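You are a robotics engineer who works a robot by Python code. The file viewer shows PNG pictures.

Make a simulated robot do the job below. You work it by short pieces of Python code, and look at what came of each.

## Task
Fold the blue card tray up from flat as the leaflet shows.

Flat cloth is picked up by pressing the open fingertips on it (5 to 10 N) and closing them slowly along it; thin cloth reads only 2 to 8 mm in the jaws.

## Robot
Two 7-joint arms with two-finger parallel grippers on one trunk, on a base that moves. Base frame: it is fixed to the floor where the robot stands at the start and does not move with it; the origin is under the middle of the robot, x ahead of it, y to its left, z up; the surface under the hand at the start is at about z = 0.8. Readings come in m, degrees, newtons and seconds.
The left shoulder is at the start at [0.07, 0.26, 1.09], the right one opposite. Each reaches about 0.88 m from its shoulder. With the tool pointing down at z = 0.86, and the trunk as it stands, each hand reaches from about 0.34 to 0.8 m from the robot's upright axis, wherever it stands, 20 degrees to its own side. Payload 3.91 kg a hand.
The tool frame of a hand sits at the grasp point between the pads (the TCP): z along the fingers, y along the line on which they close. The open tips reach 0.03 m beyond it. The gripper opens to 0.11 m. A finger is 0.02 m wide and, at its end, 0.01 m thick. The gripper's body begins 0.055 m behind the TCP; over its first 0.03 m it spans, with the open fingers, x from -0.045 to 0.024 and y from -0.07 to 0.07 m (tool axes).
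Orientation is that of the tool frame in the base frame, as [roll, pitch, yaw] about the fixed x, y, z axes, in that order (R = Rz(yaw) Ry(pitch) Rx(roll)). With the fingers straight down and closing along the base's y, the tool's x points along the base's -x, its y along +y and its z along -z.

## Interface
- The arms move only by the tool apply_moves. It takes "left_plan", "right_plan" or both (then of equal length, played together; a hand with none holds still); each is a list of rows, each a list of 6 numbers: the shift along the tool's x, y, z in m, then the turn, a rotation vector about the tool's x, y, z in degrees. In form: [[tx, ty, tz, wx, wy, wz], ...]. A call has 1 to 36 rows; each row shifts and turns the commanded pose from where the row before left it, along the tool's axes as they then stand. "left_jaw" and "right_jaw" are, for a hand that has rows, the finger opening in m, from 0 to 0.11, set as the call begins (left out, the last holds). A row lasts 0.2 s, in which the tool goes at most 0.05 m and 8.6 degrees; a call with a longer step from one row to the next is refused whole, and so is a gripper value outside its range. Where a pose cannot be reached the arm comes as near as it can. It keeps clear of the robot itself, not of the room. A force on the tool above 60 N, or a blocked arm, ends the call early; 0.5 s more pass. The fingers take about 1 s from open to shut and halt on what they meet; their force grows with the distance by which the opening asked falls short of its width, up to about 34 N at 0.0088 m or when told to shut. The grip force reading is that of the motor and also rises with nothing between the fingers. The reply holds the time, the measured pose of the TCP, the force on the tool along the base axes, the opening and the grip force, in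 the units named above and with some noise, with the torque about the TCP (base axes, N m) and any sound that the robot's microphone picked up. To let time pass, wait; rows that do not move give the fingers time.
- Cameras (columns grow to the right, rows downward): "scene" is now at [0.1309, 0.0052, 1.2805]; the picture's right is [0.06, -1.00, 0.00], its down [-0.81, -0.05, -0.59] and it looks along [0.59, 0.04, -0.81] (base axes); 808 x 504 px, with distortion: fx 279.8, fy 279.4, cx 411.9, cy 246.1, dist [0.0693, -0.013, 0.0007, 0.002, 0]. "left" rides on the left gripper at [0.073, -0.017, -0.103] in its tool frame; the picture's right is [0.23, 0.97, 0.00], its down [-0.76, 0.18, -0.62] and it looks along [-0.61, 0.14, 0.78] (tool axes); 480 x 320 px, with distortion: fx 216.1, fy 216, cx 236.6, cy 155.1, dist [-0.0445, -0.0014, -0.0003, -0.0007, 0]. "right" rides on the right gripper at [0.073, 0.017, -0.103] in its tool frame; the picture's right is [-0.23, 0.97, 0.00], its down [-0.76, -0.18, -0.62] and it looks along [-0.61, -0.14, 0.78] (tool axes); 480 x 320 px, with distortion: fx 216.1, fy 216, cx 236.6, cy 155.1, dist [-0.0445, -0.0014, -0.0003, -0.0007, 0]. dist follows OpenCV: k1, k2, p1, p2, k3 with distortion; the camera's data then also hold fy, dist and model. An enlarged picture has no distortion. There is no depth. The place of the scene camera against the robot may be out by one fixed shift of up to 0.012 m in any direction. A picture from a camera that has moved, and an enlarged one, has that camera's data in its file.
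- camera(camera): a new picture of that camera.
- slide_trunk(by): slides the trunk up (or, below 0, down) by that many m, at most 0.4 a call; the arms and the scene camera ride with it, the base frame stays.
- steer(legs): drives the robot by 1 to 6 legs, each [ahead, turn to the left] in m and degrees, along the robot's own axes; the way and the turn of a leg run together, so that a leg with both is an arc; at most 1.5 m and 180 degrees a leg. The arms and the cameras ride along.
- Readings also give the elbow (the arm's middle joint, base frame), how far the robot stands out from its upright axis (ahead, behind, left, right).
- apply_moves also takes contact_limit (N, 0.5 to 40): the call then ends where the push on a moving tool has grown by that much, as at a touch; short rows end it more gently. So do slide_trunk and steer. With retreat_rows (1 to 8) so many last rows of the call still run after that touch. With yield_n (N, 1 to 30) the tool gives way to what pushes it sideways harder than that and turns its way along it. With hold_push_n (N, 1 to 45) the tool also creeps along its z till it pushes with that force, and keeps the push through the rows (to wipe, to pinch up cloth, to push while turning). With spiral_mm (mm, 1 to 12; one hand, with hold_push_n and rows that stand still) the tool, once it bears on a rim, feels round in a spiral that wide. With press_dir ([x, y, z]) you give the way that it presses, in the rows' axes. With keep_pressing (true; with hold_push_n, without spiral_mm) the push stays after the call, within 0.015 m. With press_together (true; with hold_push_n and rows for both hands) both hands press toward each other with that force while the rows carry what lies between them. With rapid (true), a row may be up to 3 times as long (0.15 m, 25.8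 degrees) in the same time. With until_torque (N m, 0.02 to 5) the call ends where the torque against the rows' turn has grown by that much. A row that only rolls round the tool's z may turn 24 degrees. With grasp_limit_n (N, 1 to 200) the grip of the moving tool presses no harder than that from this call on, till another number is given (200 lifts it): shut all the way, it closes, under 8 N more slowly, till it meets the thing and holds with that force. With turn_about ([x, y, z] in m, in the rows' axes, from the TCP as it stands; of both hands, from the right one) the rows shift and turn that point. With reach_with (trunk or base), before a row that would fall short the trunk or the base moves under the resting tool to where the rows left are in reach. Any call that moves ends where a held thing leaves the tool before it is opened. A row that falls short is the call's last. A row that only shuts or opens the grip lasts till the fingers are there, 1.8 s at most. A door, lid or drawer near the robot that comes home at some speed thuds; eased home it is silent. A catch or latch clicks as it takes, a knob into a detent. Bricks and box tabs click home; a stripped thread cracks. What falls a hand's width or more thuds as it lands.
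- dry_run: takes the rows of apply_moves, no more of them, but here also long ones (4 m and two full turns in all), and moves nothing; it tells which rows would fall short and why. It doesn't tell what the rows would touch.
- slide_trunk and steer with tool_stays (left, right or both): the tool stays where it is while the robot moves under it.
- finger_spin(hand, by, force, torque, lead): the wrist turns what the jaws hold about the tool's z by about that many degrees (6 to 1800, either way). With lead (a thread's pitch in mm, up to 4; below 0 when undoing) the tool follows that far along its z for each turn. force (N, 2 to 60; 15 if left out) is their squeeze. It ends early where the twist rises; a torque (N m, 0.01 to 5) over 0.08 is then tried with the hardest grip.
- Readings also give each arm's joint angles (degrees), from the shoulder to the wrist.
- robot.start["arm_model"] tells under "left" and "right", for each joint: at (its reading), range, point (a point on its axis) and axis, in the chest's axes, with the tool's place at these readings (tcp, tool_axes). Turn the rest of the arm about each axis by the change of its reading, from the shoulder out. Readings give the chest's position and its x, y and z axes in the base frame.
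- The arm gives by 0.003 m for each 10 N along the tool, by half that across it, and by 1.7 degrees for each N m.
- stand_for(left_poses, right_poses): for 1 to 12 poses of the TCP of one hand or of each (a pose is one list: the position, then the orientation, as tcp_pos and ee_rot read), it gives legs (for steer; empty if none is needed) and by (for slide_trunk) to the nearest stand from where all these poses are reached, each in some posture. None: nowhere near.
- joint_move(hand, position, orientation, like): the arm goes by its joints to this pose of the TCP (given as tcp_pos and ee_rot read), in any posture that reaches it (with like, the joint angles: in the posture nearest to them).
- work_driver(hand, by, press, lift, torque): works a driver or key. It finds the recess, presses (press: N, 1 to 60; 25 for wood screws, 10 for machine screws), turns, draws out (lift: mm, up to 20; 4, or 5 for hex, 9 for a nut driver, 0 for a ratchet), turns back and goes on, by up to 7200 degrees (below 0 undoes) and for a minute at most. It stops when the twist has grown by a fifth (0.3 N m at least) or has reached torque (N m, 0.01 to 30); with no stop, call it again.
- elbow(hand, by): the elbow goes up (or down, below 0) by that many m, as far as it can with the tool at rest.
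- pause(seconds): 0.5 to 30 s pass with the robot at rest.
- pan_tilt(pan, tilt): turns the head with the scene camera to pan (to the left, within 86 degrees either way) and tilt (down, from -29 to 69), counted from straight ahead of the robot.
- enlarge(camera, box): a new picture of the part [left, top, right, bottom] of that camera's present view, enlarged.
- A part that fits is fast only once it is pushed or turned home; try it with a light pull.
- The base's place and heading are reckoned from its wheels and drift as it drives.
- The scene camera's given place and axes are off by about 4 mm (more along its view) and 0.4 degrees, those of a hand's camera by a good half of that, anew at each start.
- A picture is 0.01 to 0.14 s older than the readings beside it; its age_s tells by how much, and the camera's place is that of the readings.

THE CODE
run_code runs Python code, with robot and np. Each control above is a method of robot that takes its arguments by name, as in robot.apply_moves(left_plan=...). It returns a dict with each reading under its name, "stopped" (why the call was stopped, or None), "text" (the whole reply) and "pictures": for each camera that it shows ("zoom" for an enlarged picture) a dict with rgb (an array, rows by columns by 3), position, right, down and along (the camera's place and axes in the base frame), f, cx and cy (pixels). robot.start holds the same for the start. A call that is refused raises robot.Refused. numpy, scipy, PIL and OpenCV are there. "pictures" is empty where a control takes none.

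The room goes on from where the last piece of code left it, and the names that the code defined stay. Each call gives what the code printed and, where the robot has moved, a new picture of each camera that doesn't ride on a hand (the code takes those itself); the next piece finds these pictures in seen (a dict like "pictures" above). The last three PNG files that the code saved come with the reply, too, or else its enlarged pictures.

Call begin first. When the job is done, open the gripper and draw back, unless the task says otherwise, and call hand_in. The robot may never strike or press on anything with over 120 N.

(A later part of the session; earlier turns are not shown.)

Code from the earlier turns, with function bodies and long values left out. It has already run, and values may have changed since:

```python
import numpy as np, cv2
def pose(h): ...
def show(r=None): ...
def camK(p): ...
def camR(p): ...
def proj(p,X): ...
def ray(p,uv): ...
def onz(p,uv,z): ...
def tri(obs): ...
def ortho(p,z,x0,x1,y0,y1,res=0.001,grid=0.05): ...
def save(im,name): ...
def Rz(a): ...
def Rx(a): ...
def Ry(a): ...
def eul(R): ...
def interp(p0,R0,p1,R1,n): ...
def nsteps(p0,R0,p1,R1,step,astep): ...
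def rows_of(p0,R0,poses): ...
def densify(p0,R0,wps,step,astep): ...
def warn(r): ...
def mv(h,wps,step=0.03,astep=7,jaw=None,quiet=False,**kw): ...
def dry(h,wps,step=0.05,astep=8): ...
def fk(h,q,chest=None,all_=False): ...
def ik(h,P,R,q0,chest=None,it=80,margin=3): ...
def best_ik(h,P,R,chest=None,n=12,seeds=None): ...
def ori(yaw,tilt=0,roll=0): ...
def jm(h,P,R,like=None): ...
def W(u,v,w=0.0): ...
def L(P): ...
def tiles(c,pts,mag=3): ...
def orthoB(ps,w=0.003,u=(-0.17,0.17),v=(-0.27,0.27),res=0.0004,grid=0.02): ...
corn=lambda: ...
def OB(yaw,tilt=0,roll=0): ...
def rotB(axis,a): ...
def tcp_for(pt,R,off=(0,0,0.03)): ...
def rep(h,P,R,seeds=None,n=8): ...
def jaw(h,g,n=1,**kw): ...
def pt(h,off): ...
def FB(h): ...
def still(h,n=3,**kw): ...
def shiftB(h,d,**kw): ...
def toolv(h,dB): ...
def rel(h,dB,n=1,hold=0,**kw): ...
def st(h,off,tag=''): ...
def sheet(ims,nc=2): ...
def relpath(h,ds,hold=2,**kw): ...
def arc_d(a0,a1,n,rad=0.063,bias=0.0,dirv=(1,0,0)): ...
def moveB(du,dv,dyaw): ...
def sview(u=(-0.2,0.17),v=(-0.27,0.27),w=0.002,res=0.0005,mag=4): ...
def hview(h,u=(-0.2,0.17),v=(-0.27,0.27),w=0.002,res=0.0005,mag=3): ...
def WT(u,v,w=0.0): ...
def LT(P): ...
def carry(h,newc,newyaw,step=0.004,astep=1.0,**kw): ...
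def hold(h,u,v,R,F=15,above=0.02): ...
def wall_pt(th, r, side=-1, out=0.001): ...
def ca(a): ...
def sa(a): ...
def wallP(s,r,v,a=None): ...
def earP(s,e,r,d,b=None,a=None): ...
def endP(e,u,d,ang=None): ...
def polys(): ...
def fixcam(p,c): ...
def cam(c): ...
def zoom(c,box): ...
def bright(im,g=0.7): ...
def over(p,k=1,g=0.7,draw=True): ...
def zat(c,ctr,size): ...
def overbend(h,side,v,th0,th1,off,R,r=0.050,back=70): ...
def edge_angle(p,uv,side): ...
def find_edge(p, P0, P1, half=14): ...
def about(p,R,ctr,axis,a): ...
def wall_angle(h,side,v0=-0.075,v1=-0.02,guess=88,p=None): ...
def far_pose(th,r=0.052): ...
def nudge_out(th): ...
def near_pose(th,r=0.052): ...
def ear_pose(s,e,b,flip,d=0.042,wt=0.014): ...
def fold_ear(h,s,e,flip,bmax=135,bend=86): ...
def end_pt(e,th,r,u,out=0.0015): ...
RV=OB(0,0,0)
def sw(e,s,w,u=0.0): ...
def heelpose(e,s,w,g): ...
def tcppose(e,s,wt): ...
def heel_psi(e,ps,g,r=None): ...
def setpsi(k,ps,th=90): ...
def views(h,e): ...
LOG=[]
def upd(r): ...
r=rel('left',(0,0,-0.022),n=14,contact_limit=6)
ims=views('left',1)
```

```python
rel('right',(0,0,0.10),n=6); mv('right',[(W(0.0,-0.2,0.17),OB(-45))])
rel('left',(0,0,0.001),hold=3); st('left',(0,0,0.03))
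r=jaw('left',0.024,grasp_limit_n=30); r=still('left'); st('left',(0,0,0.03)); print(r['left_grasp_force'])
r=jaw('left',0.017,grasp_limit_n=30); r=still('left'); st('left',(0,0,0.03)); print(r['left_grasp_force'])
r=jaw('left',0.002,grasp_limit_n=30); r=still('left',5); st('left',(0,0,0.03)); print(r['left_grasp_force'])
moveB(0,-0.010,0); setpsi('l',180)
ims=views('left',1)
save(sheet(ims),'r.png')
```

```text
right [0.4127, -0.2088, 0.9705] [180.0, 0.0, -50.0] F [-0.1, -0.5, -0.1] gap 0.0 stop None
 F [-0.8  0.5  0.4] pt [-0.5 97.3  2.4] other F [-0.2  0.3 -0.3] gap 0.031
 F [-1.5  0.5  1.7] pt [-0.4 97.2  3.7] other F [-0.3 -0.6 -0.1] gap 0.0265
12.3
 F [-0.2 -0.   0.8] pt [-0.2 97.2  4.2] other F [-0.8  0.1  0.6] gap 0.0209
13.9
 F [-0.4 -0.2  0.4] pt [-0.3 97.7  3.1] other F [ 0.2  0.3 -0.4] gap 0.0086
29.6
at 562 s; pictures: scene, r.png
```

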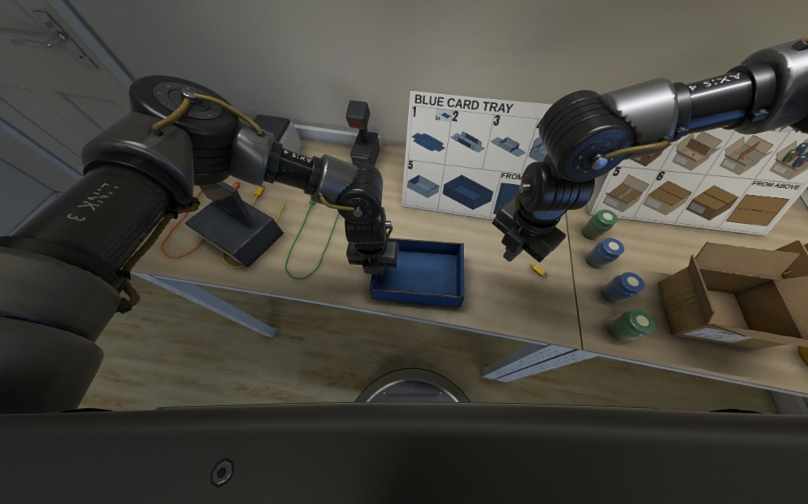

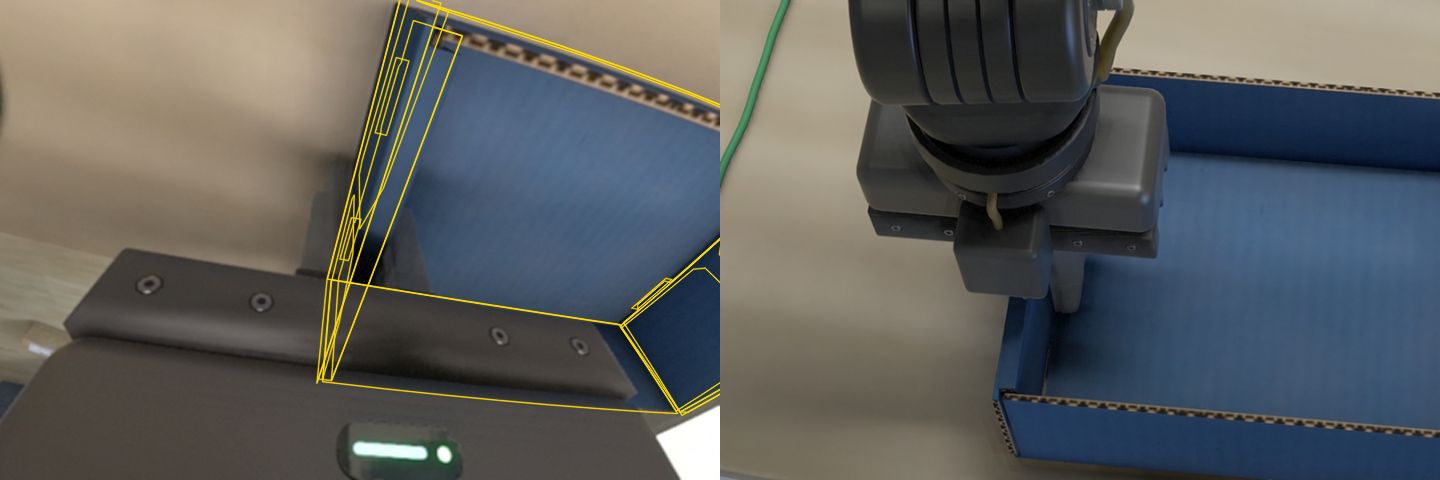

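```python
jaw('left',0.03); still('left',5); st('left',(0,0,0.03))
shiftB('left',(0,0,0.09),step=0.015)
mv('left',[(W(0.0,0.2,0.18),OB(0))])
moveB(0,0.003,0)
pa=zat('scene',(0,0.0,0.04),0.34); save(over(pa,1.5,draw=False),'s.png'); save(over(pa,1.5),'s2.png')
```

```text
SOUND heard: click, click
  ! heard: click, click
 F [ 0.1  0.  -0.3] pt [ -1.1 107.4   2.7] other F [-0.3 -0.1 -0.1] gap 0.0299
left [0.4367, 0.0882, 0.923] [-179.9, 0.3, -5.0] F [0.8, 0.4, -0.3] gap 0.0299 stop None
left [0.4481, 0.1782, 0.9801] [-180.0, 0.2, -5.0] F [-0.8, 0.0, 0.4] gap 0.0299 stop None
at 567 s; pictures: scene, s.png, s2.png
```

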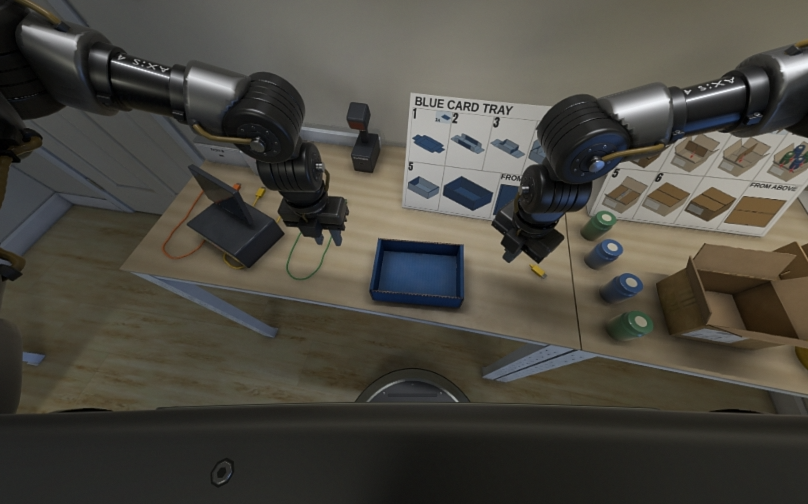

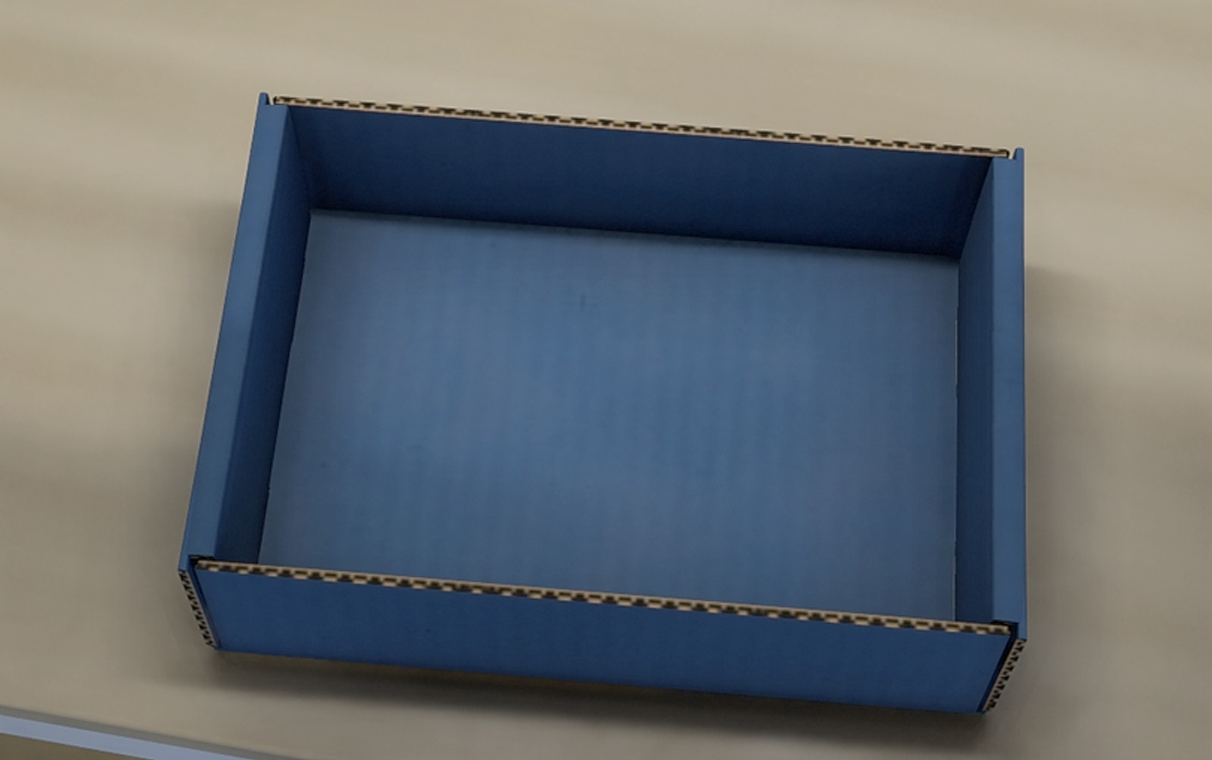

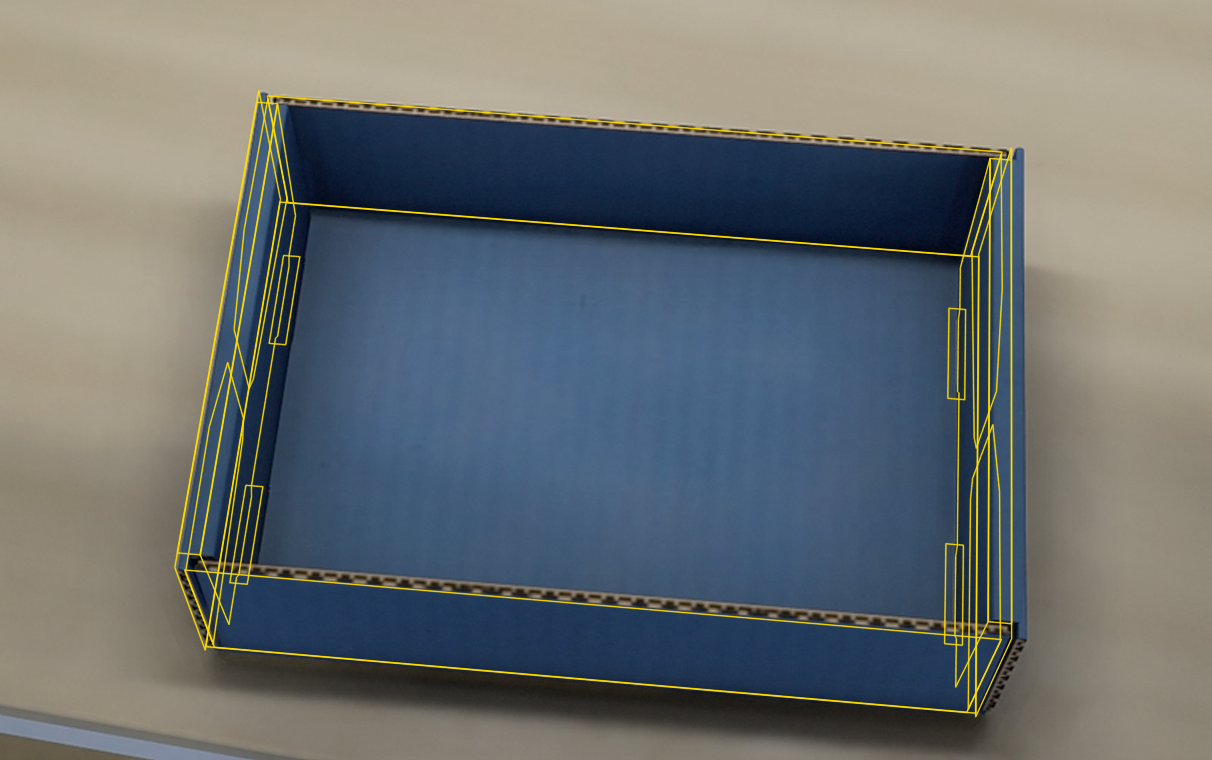

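```python
moveB(0.0005,-0.002,0); print(LT(W(0,0)))
mv('left',[(W(0.0,0.26,0.22),OB(0))])
P0=W(-0.095,0,0.040)
mv('right',[(W(-0.08,-0.1,0.17),RV),(P0+[0,0,0.08],RV)],jaw=0.11)
r=mv('right',[(P0,RV)],step=0.01,contact_limit=3)
if not r['stopped']:
    r=rel('right',(0.062,0,0),n=16,contact_limit=4); st('right',(0,0,0.03)); print(r['stopped'])
    q=L(pt('right',(0,0,0.03))); 
    rel('right',(-0.012,0,0),n=2); rel('right',(0,0,0.11),n=7,hold=1)
    moveB(q[0]+0.010+0.0725,0,0)
    mv('right',[(W(0.0,0.017,0.19),OB(0,20,0))])
    save(over(cam('right'),2),'r.png'); print(LT(W(0,0)))
```

```text
[-0.0587 -0.0214  0.    ]
left [0.453, 0.243, 1.0202] [179.9, -0.3, -5.1] F [0.2, 0.3, 0.0] gap 0.0299 stop None
right [0.3369, -0.0097, 0.9211] [179.8, 0.0, -5.1] F [0.0, 0.4, 0.4] gap 0.1101 stop None
right [0.3336, -0.0095, 0.8399] [-179.7, 0.0, -5.0] F [-0.4, -0.5, 0.4] gap 0.1101 stop None
 F [-0.1  0.6 -0.7] pt [-34.7   2.4   9.4] other F [ 0.1 -0.7  0. ] gap 0.1101
None
right [0.4768, -0.0041, 0.9912] [179.7, -19.7, -5.0] F [0.1, 0.0, -0.5] gap 0.1101 stop None
[-0.0111 -0.0171  0.    ]
at 582 s; pictures: scene, r.png
```

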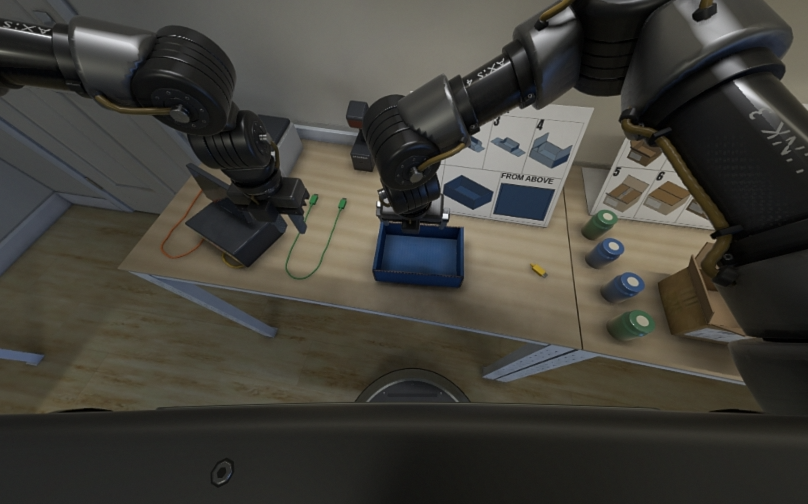

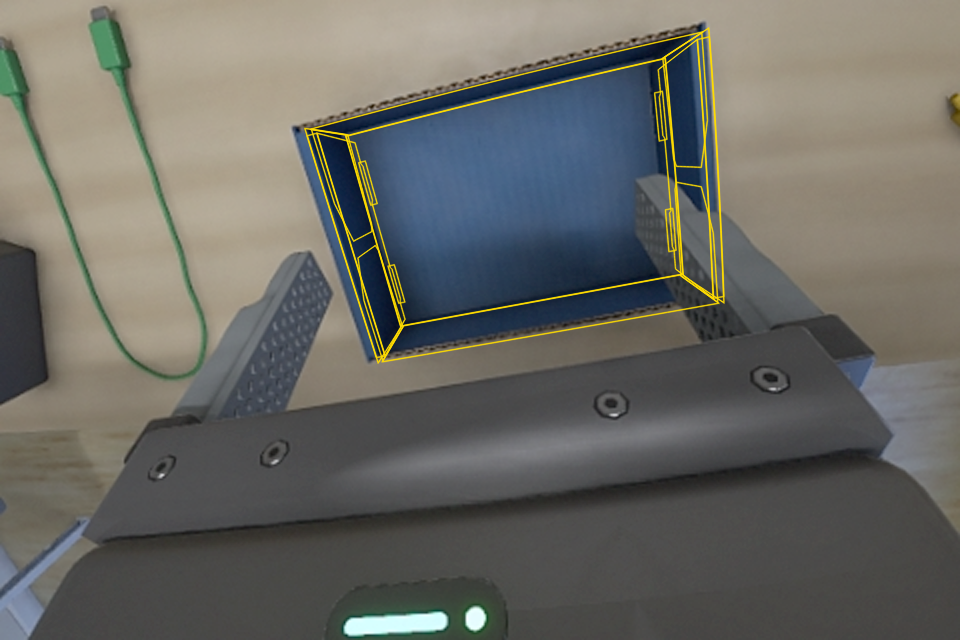

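```python
z=[over(zat('right',(0.03,e*0.1,0.01),0.13),1.5,0.55,draw=False) for e in(1,-1)]
save(np.hstack(z),'tabs.png')
mv('right',[(np.array([0.42,-0.30,1.08]),OB(0))])
mv('left',[(np.array([0.42,0.30,1.10]),OB(0))],jaw=0.11)
upd(robot.pause(seconds=15)); show()
pf=cam('scene'); p0=fixcam(robot.start['pictures']['scene'],'scene')
save(np.vstack([ortho(p0,0.8,0.28,0.9,-0.6,0.65,res=0.0012),ortho(pf,0.8,0.28,0.9,-0.6,0.65,res=0.0012)]),'cmp.png')
save(over(zat('scene',(0,0.0,0.04),0.36),1.3,draw=False),'s.png')
```

```text
right [0.4194, -0.2996, 1.0782] [-179.7, -0.4, -4.6] F [1.0, -0.3, -0.2] gap 0.1101 stop None
left [0.4224, 0.3017, 1.1007] [179.9, 0.4, -5.1] F [0.1, 0.1, -1.1] gap 0.11 stop None
t 601.6 stopped None
  left [0.422, 0.302, 1.1006] [179.9, 0.4, -5.0] F [-0.5, 0.3, 0.2] gap 0.11 gf 0.0 j [120.4, 45.5, -116.9, 129.0, -73.4, 13.8, -14.5]
  right [0.4206, -0.2993, 1.078] [-179.8, -0.4, -4.8] F [0.1, -0.1, 0.1] gap 0.1101 gf 0.1 j [117.1, 45.4, -117.2, 129.8, -72.4, 9.5, -3.8]
at 602 s; pictures: scene, tabs.png, cmp.png, s.png
```

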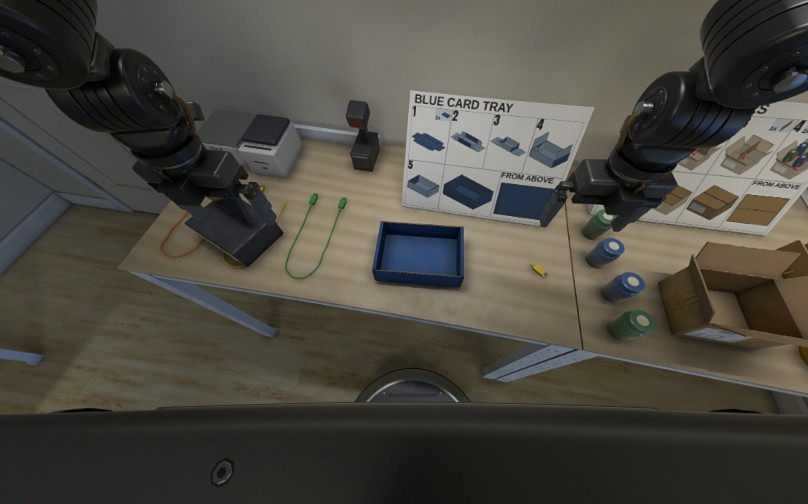

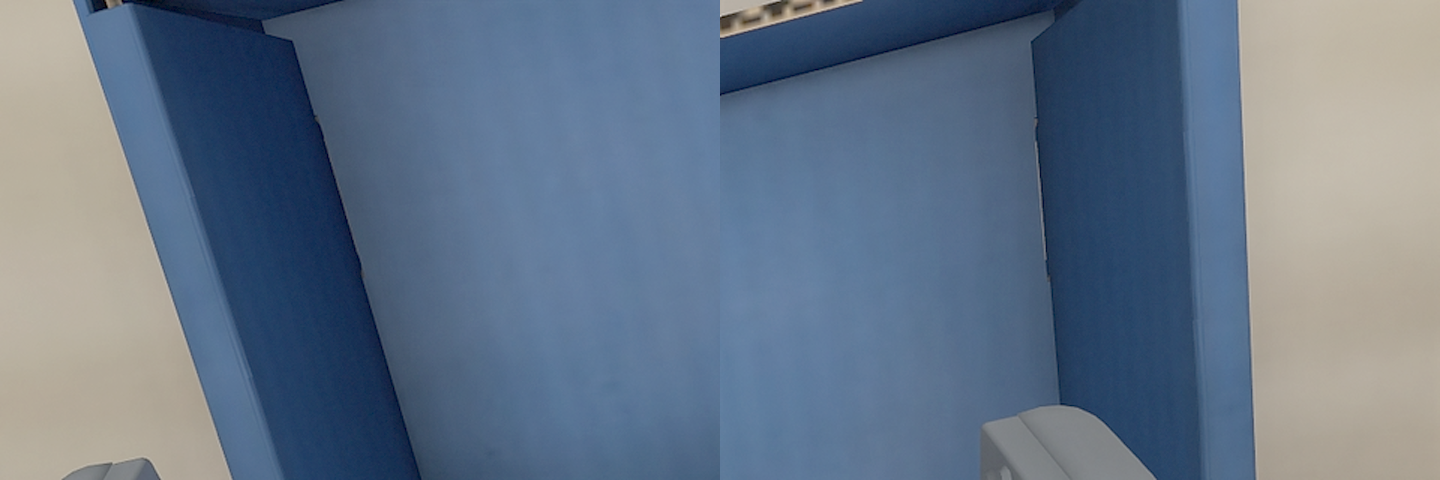

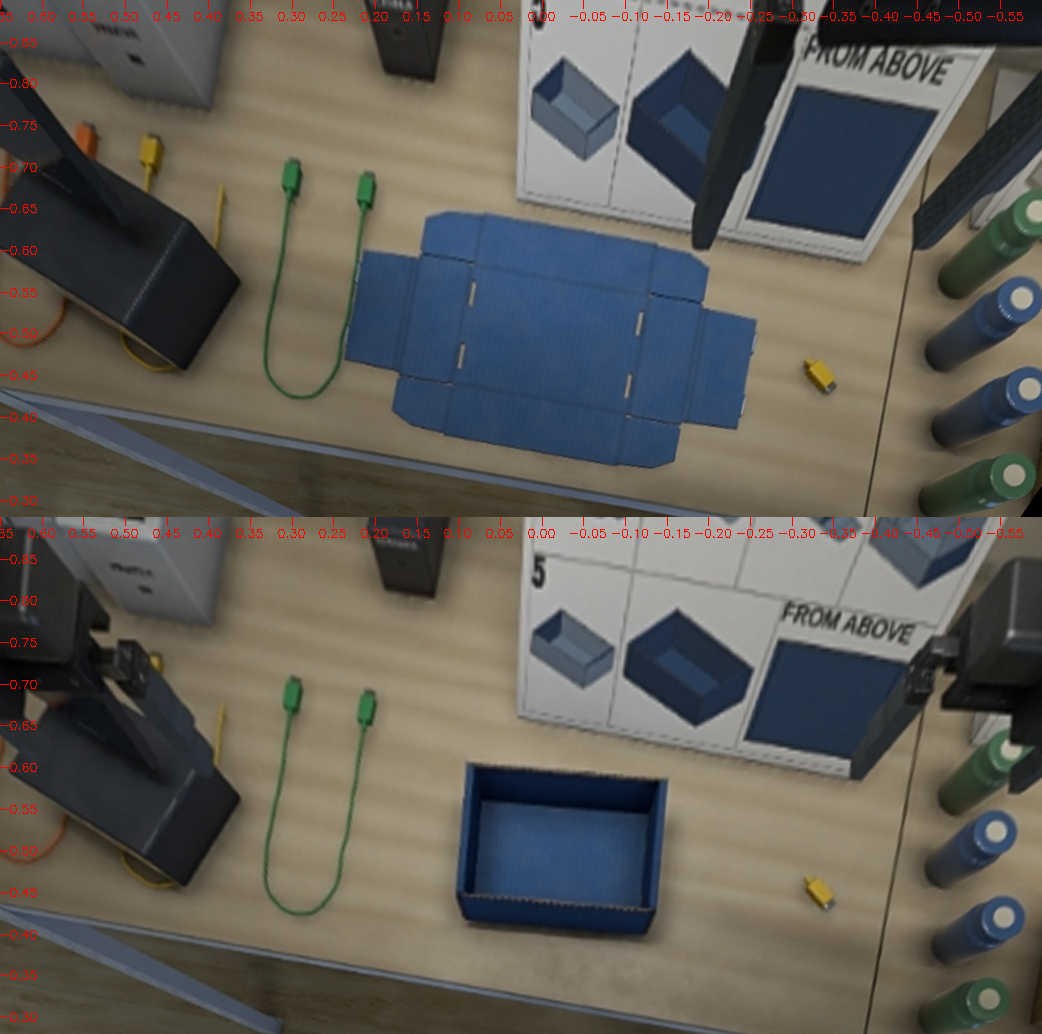

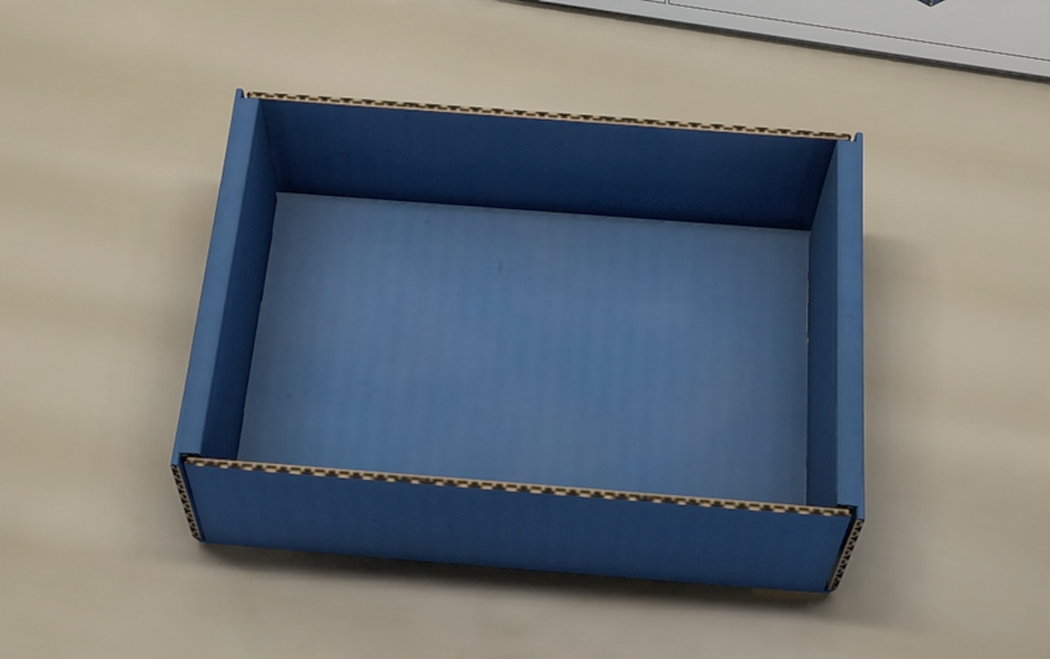

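```python
moveB(0.001,0.002,0)
jaw('right',0.0)
Rp=OB(0)
mv('right',[(W(0,-0.105,0.16),Rp),(W(0,-0.105,0.105),Rp)])
r=rel('right',(0,0,-0.014),n=10,contact_limit=4); st('right',(0,0,0.03))
still('right',6,hold_push_n=12); st('right',(0,0,0.03))
rel('right',(0,0,0.08),n=5,hold=1)
jaw('right',0.11)
mv('right',[(W(0.0,0.017,0.19),OB(0,20,0))]); print(L(cam('right')['position']))
z=[over(zat('right',(0.03,e*0.1,0.01),0.13),1.5,0.55,draw=False) for e in(1,-1)]
save(np.hstack(z),'tabs.png')
```

```text
right [0.4704, -0.1255, 0.9063] [179.8, 0.0, -5.3] F [0.1, -0.1, 0.5] gap 0.0001 stop None
 F [-0.2  0.1  0.6] pt [   0.7 -106.5   66.9] other F [ 0.1  0.1 -0.3] gap 0.0001
 F [-0.8  1.2 10.3] pt [   1.4 -104.3   66.1] other F [ 0.1  0.9 -0.2] gap 0.0001
right [0.4784, -0.0029, 0.9889] [-179.9, -20.0, -5.1] F [-0.1, 0.9, 0.0] gap 0.1099 stop None
[ 0.0313 -0.0002  0.3132]
at 614 s; pictures: scene, tabs.png
```

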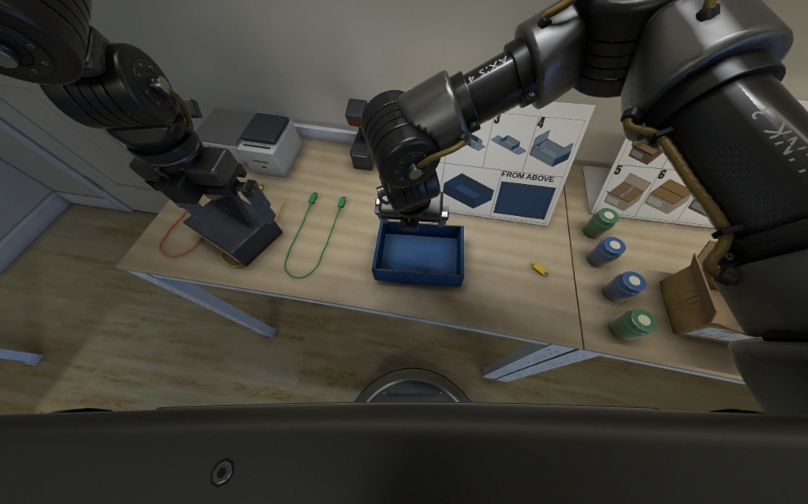

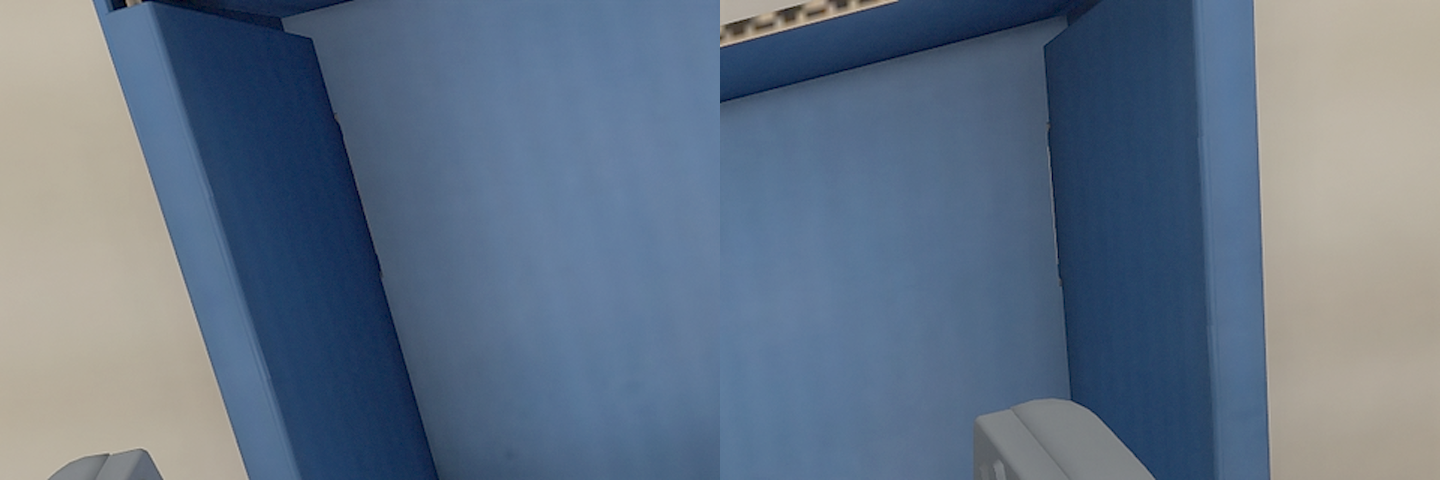

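```python
mv('right',[(np.array([0.42,-0.30,1.10]),OB(0))])
upd(robot.pause(seconds=8)); show()
save(over(zat('scene',(0,0.0,0.04),0.36),1.3,draw=False),'s.png')
print([l for t in LOG for l in t.split('\n') if l.startswith('heard')])
```

```text
right [0.4197, -0.3012, 1.1009] [-180.0, 0.3, -4.6] F [-0.3, 1.2, 0.2] gap 0.1099 stop None
t 625.0 stopped None
  left [0.4209, 0.301, 1.1006] [179.9, 0.4, -5.0] F [0.1, 0.0, 0.8] gap 0.11 gf 0.1 j [120.8, 45.5, -116.8, 129.0, -73.6, 14.2, -14.5]
  right [0.4196, -0.3015, 1.1009] [-180.0, 0.3, -4.6] F [0.3, -0.4, -0.5] gap 0.1099 gf 0.1 j [122.2, 45.2, -118.6, 129.4, -72.3, 14.4, -4.8]
['heard: click, click', 'heard: click, click']
at 625 s; pictures: scene, s.png
```

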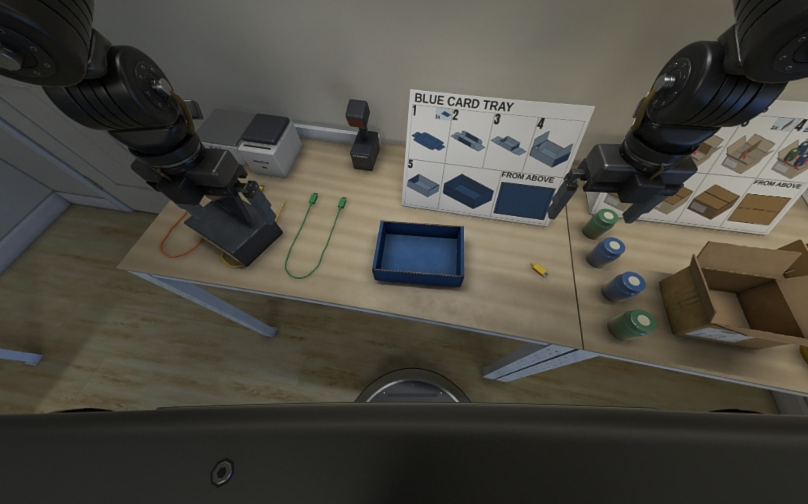

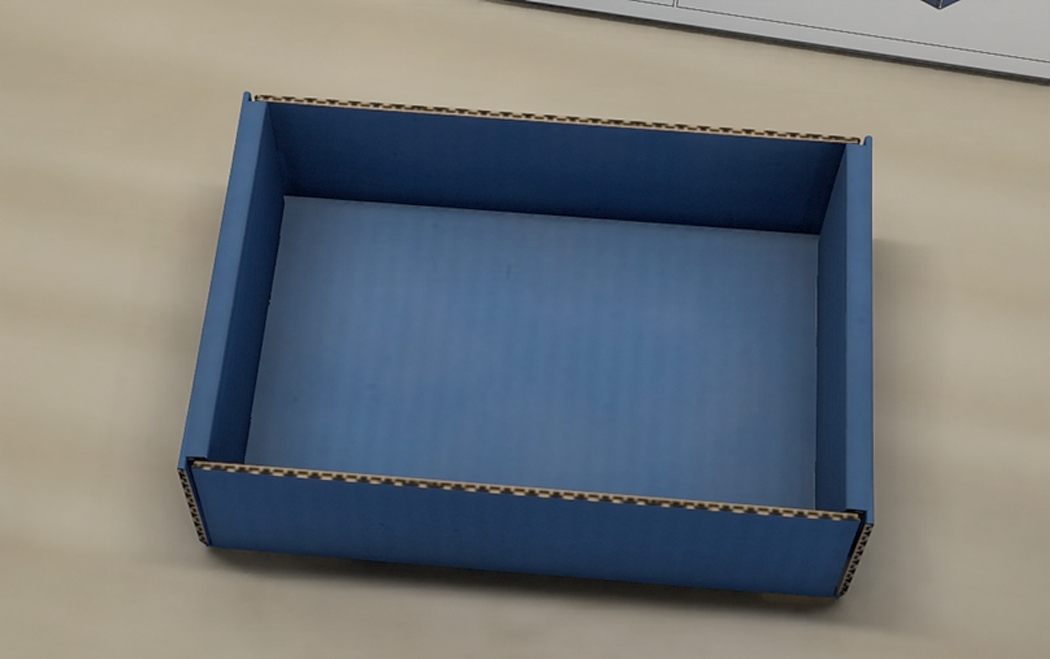

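Request:
hand_in()

```text
Handed in.
```

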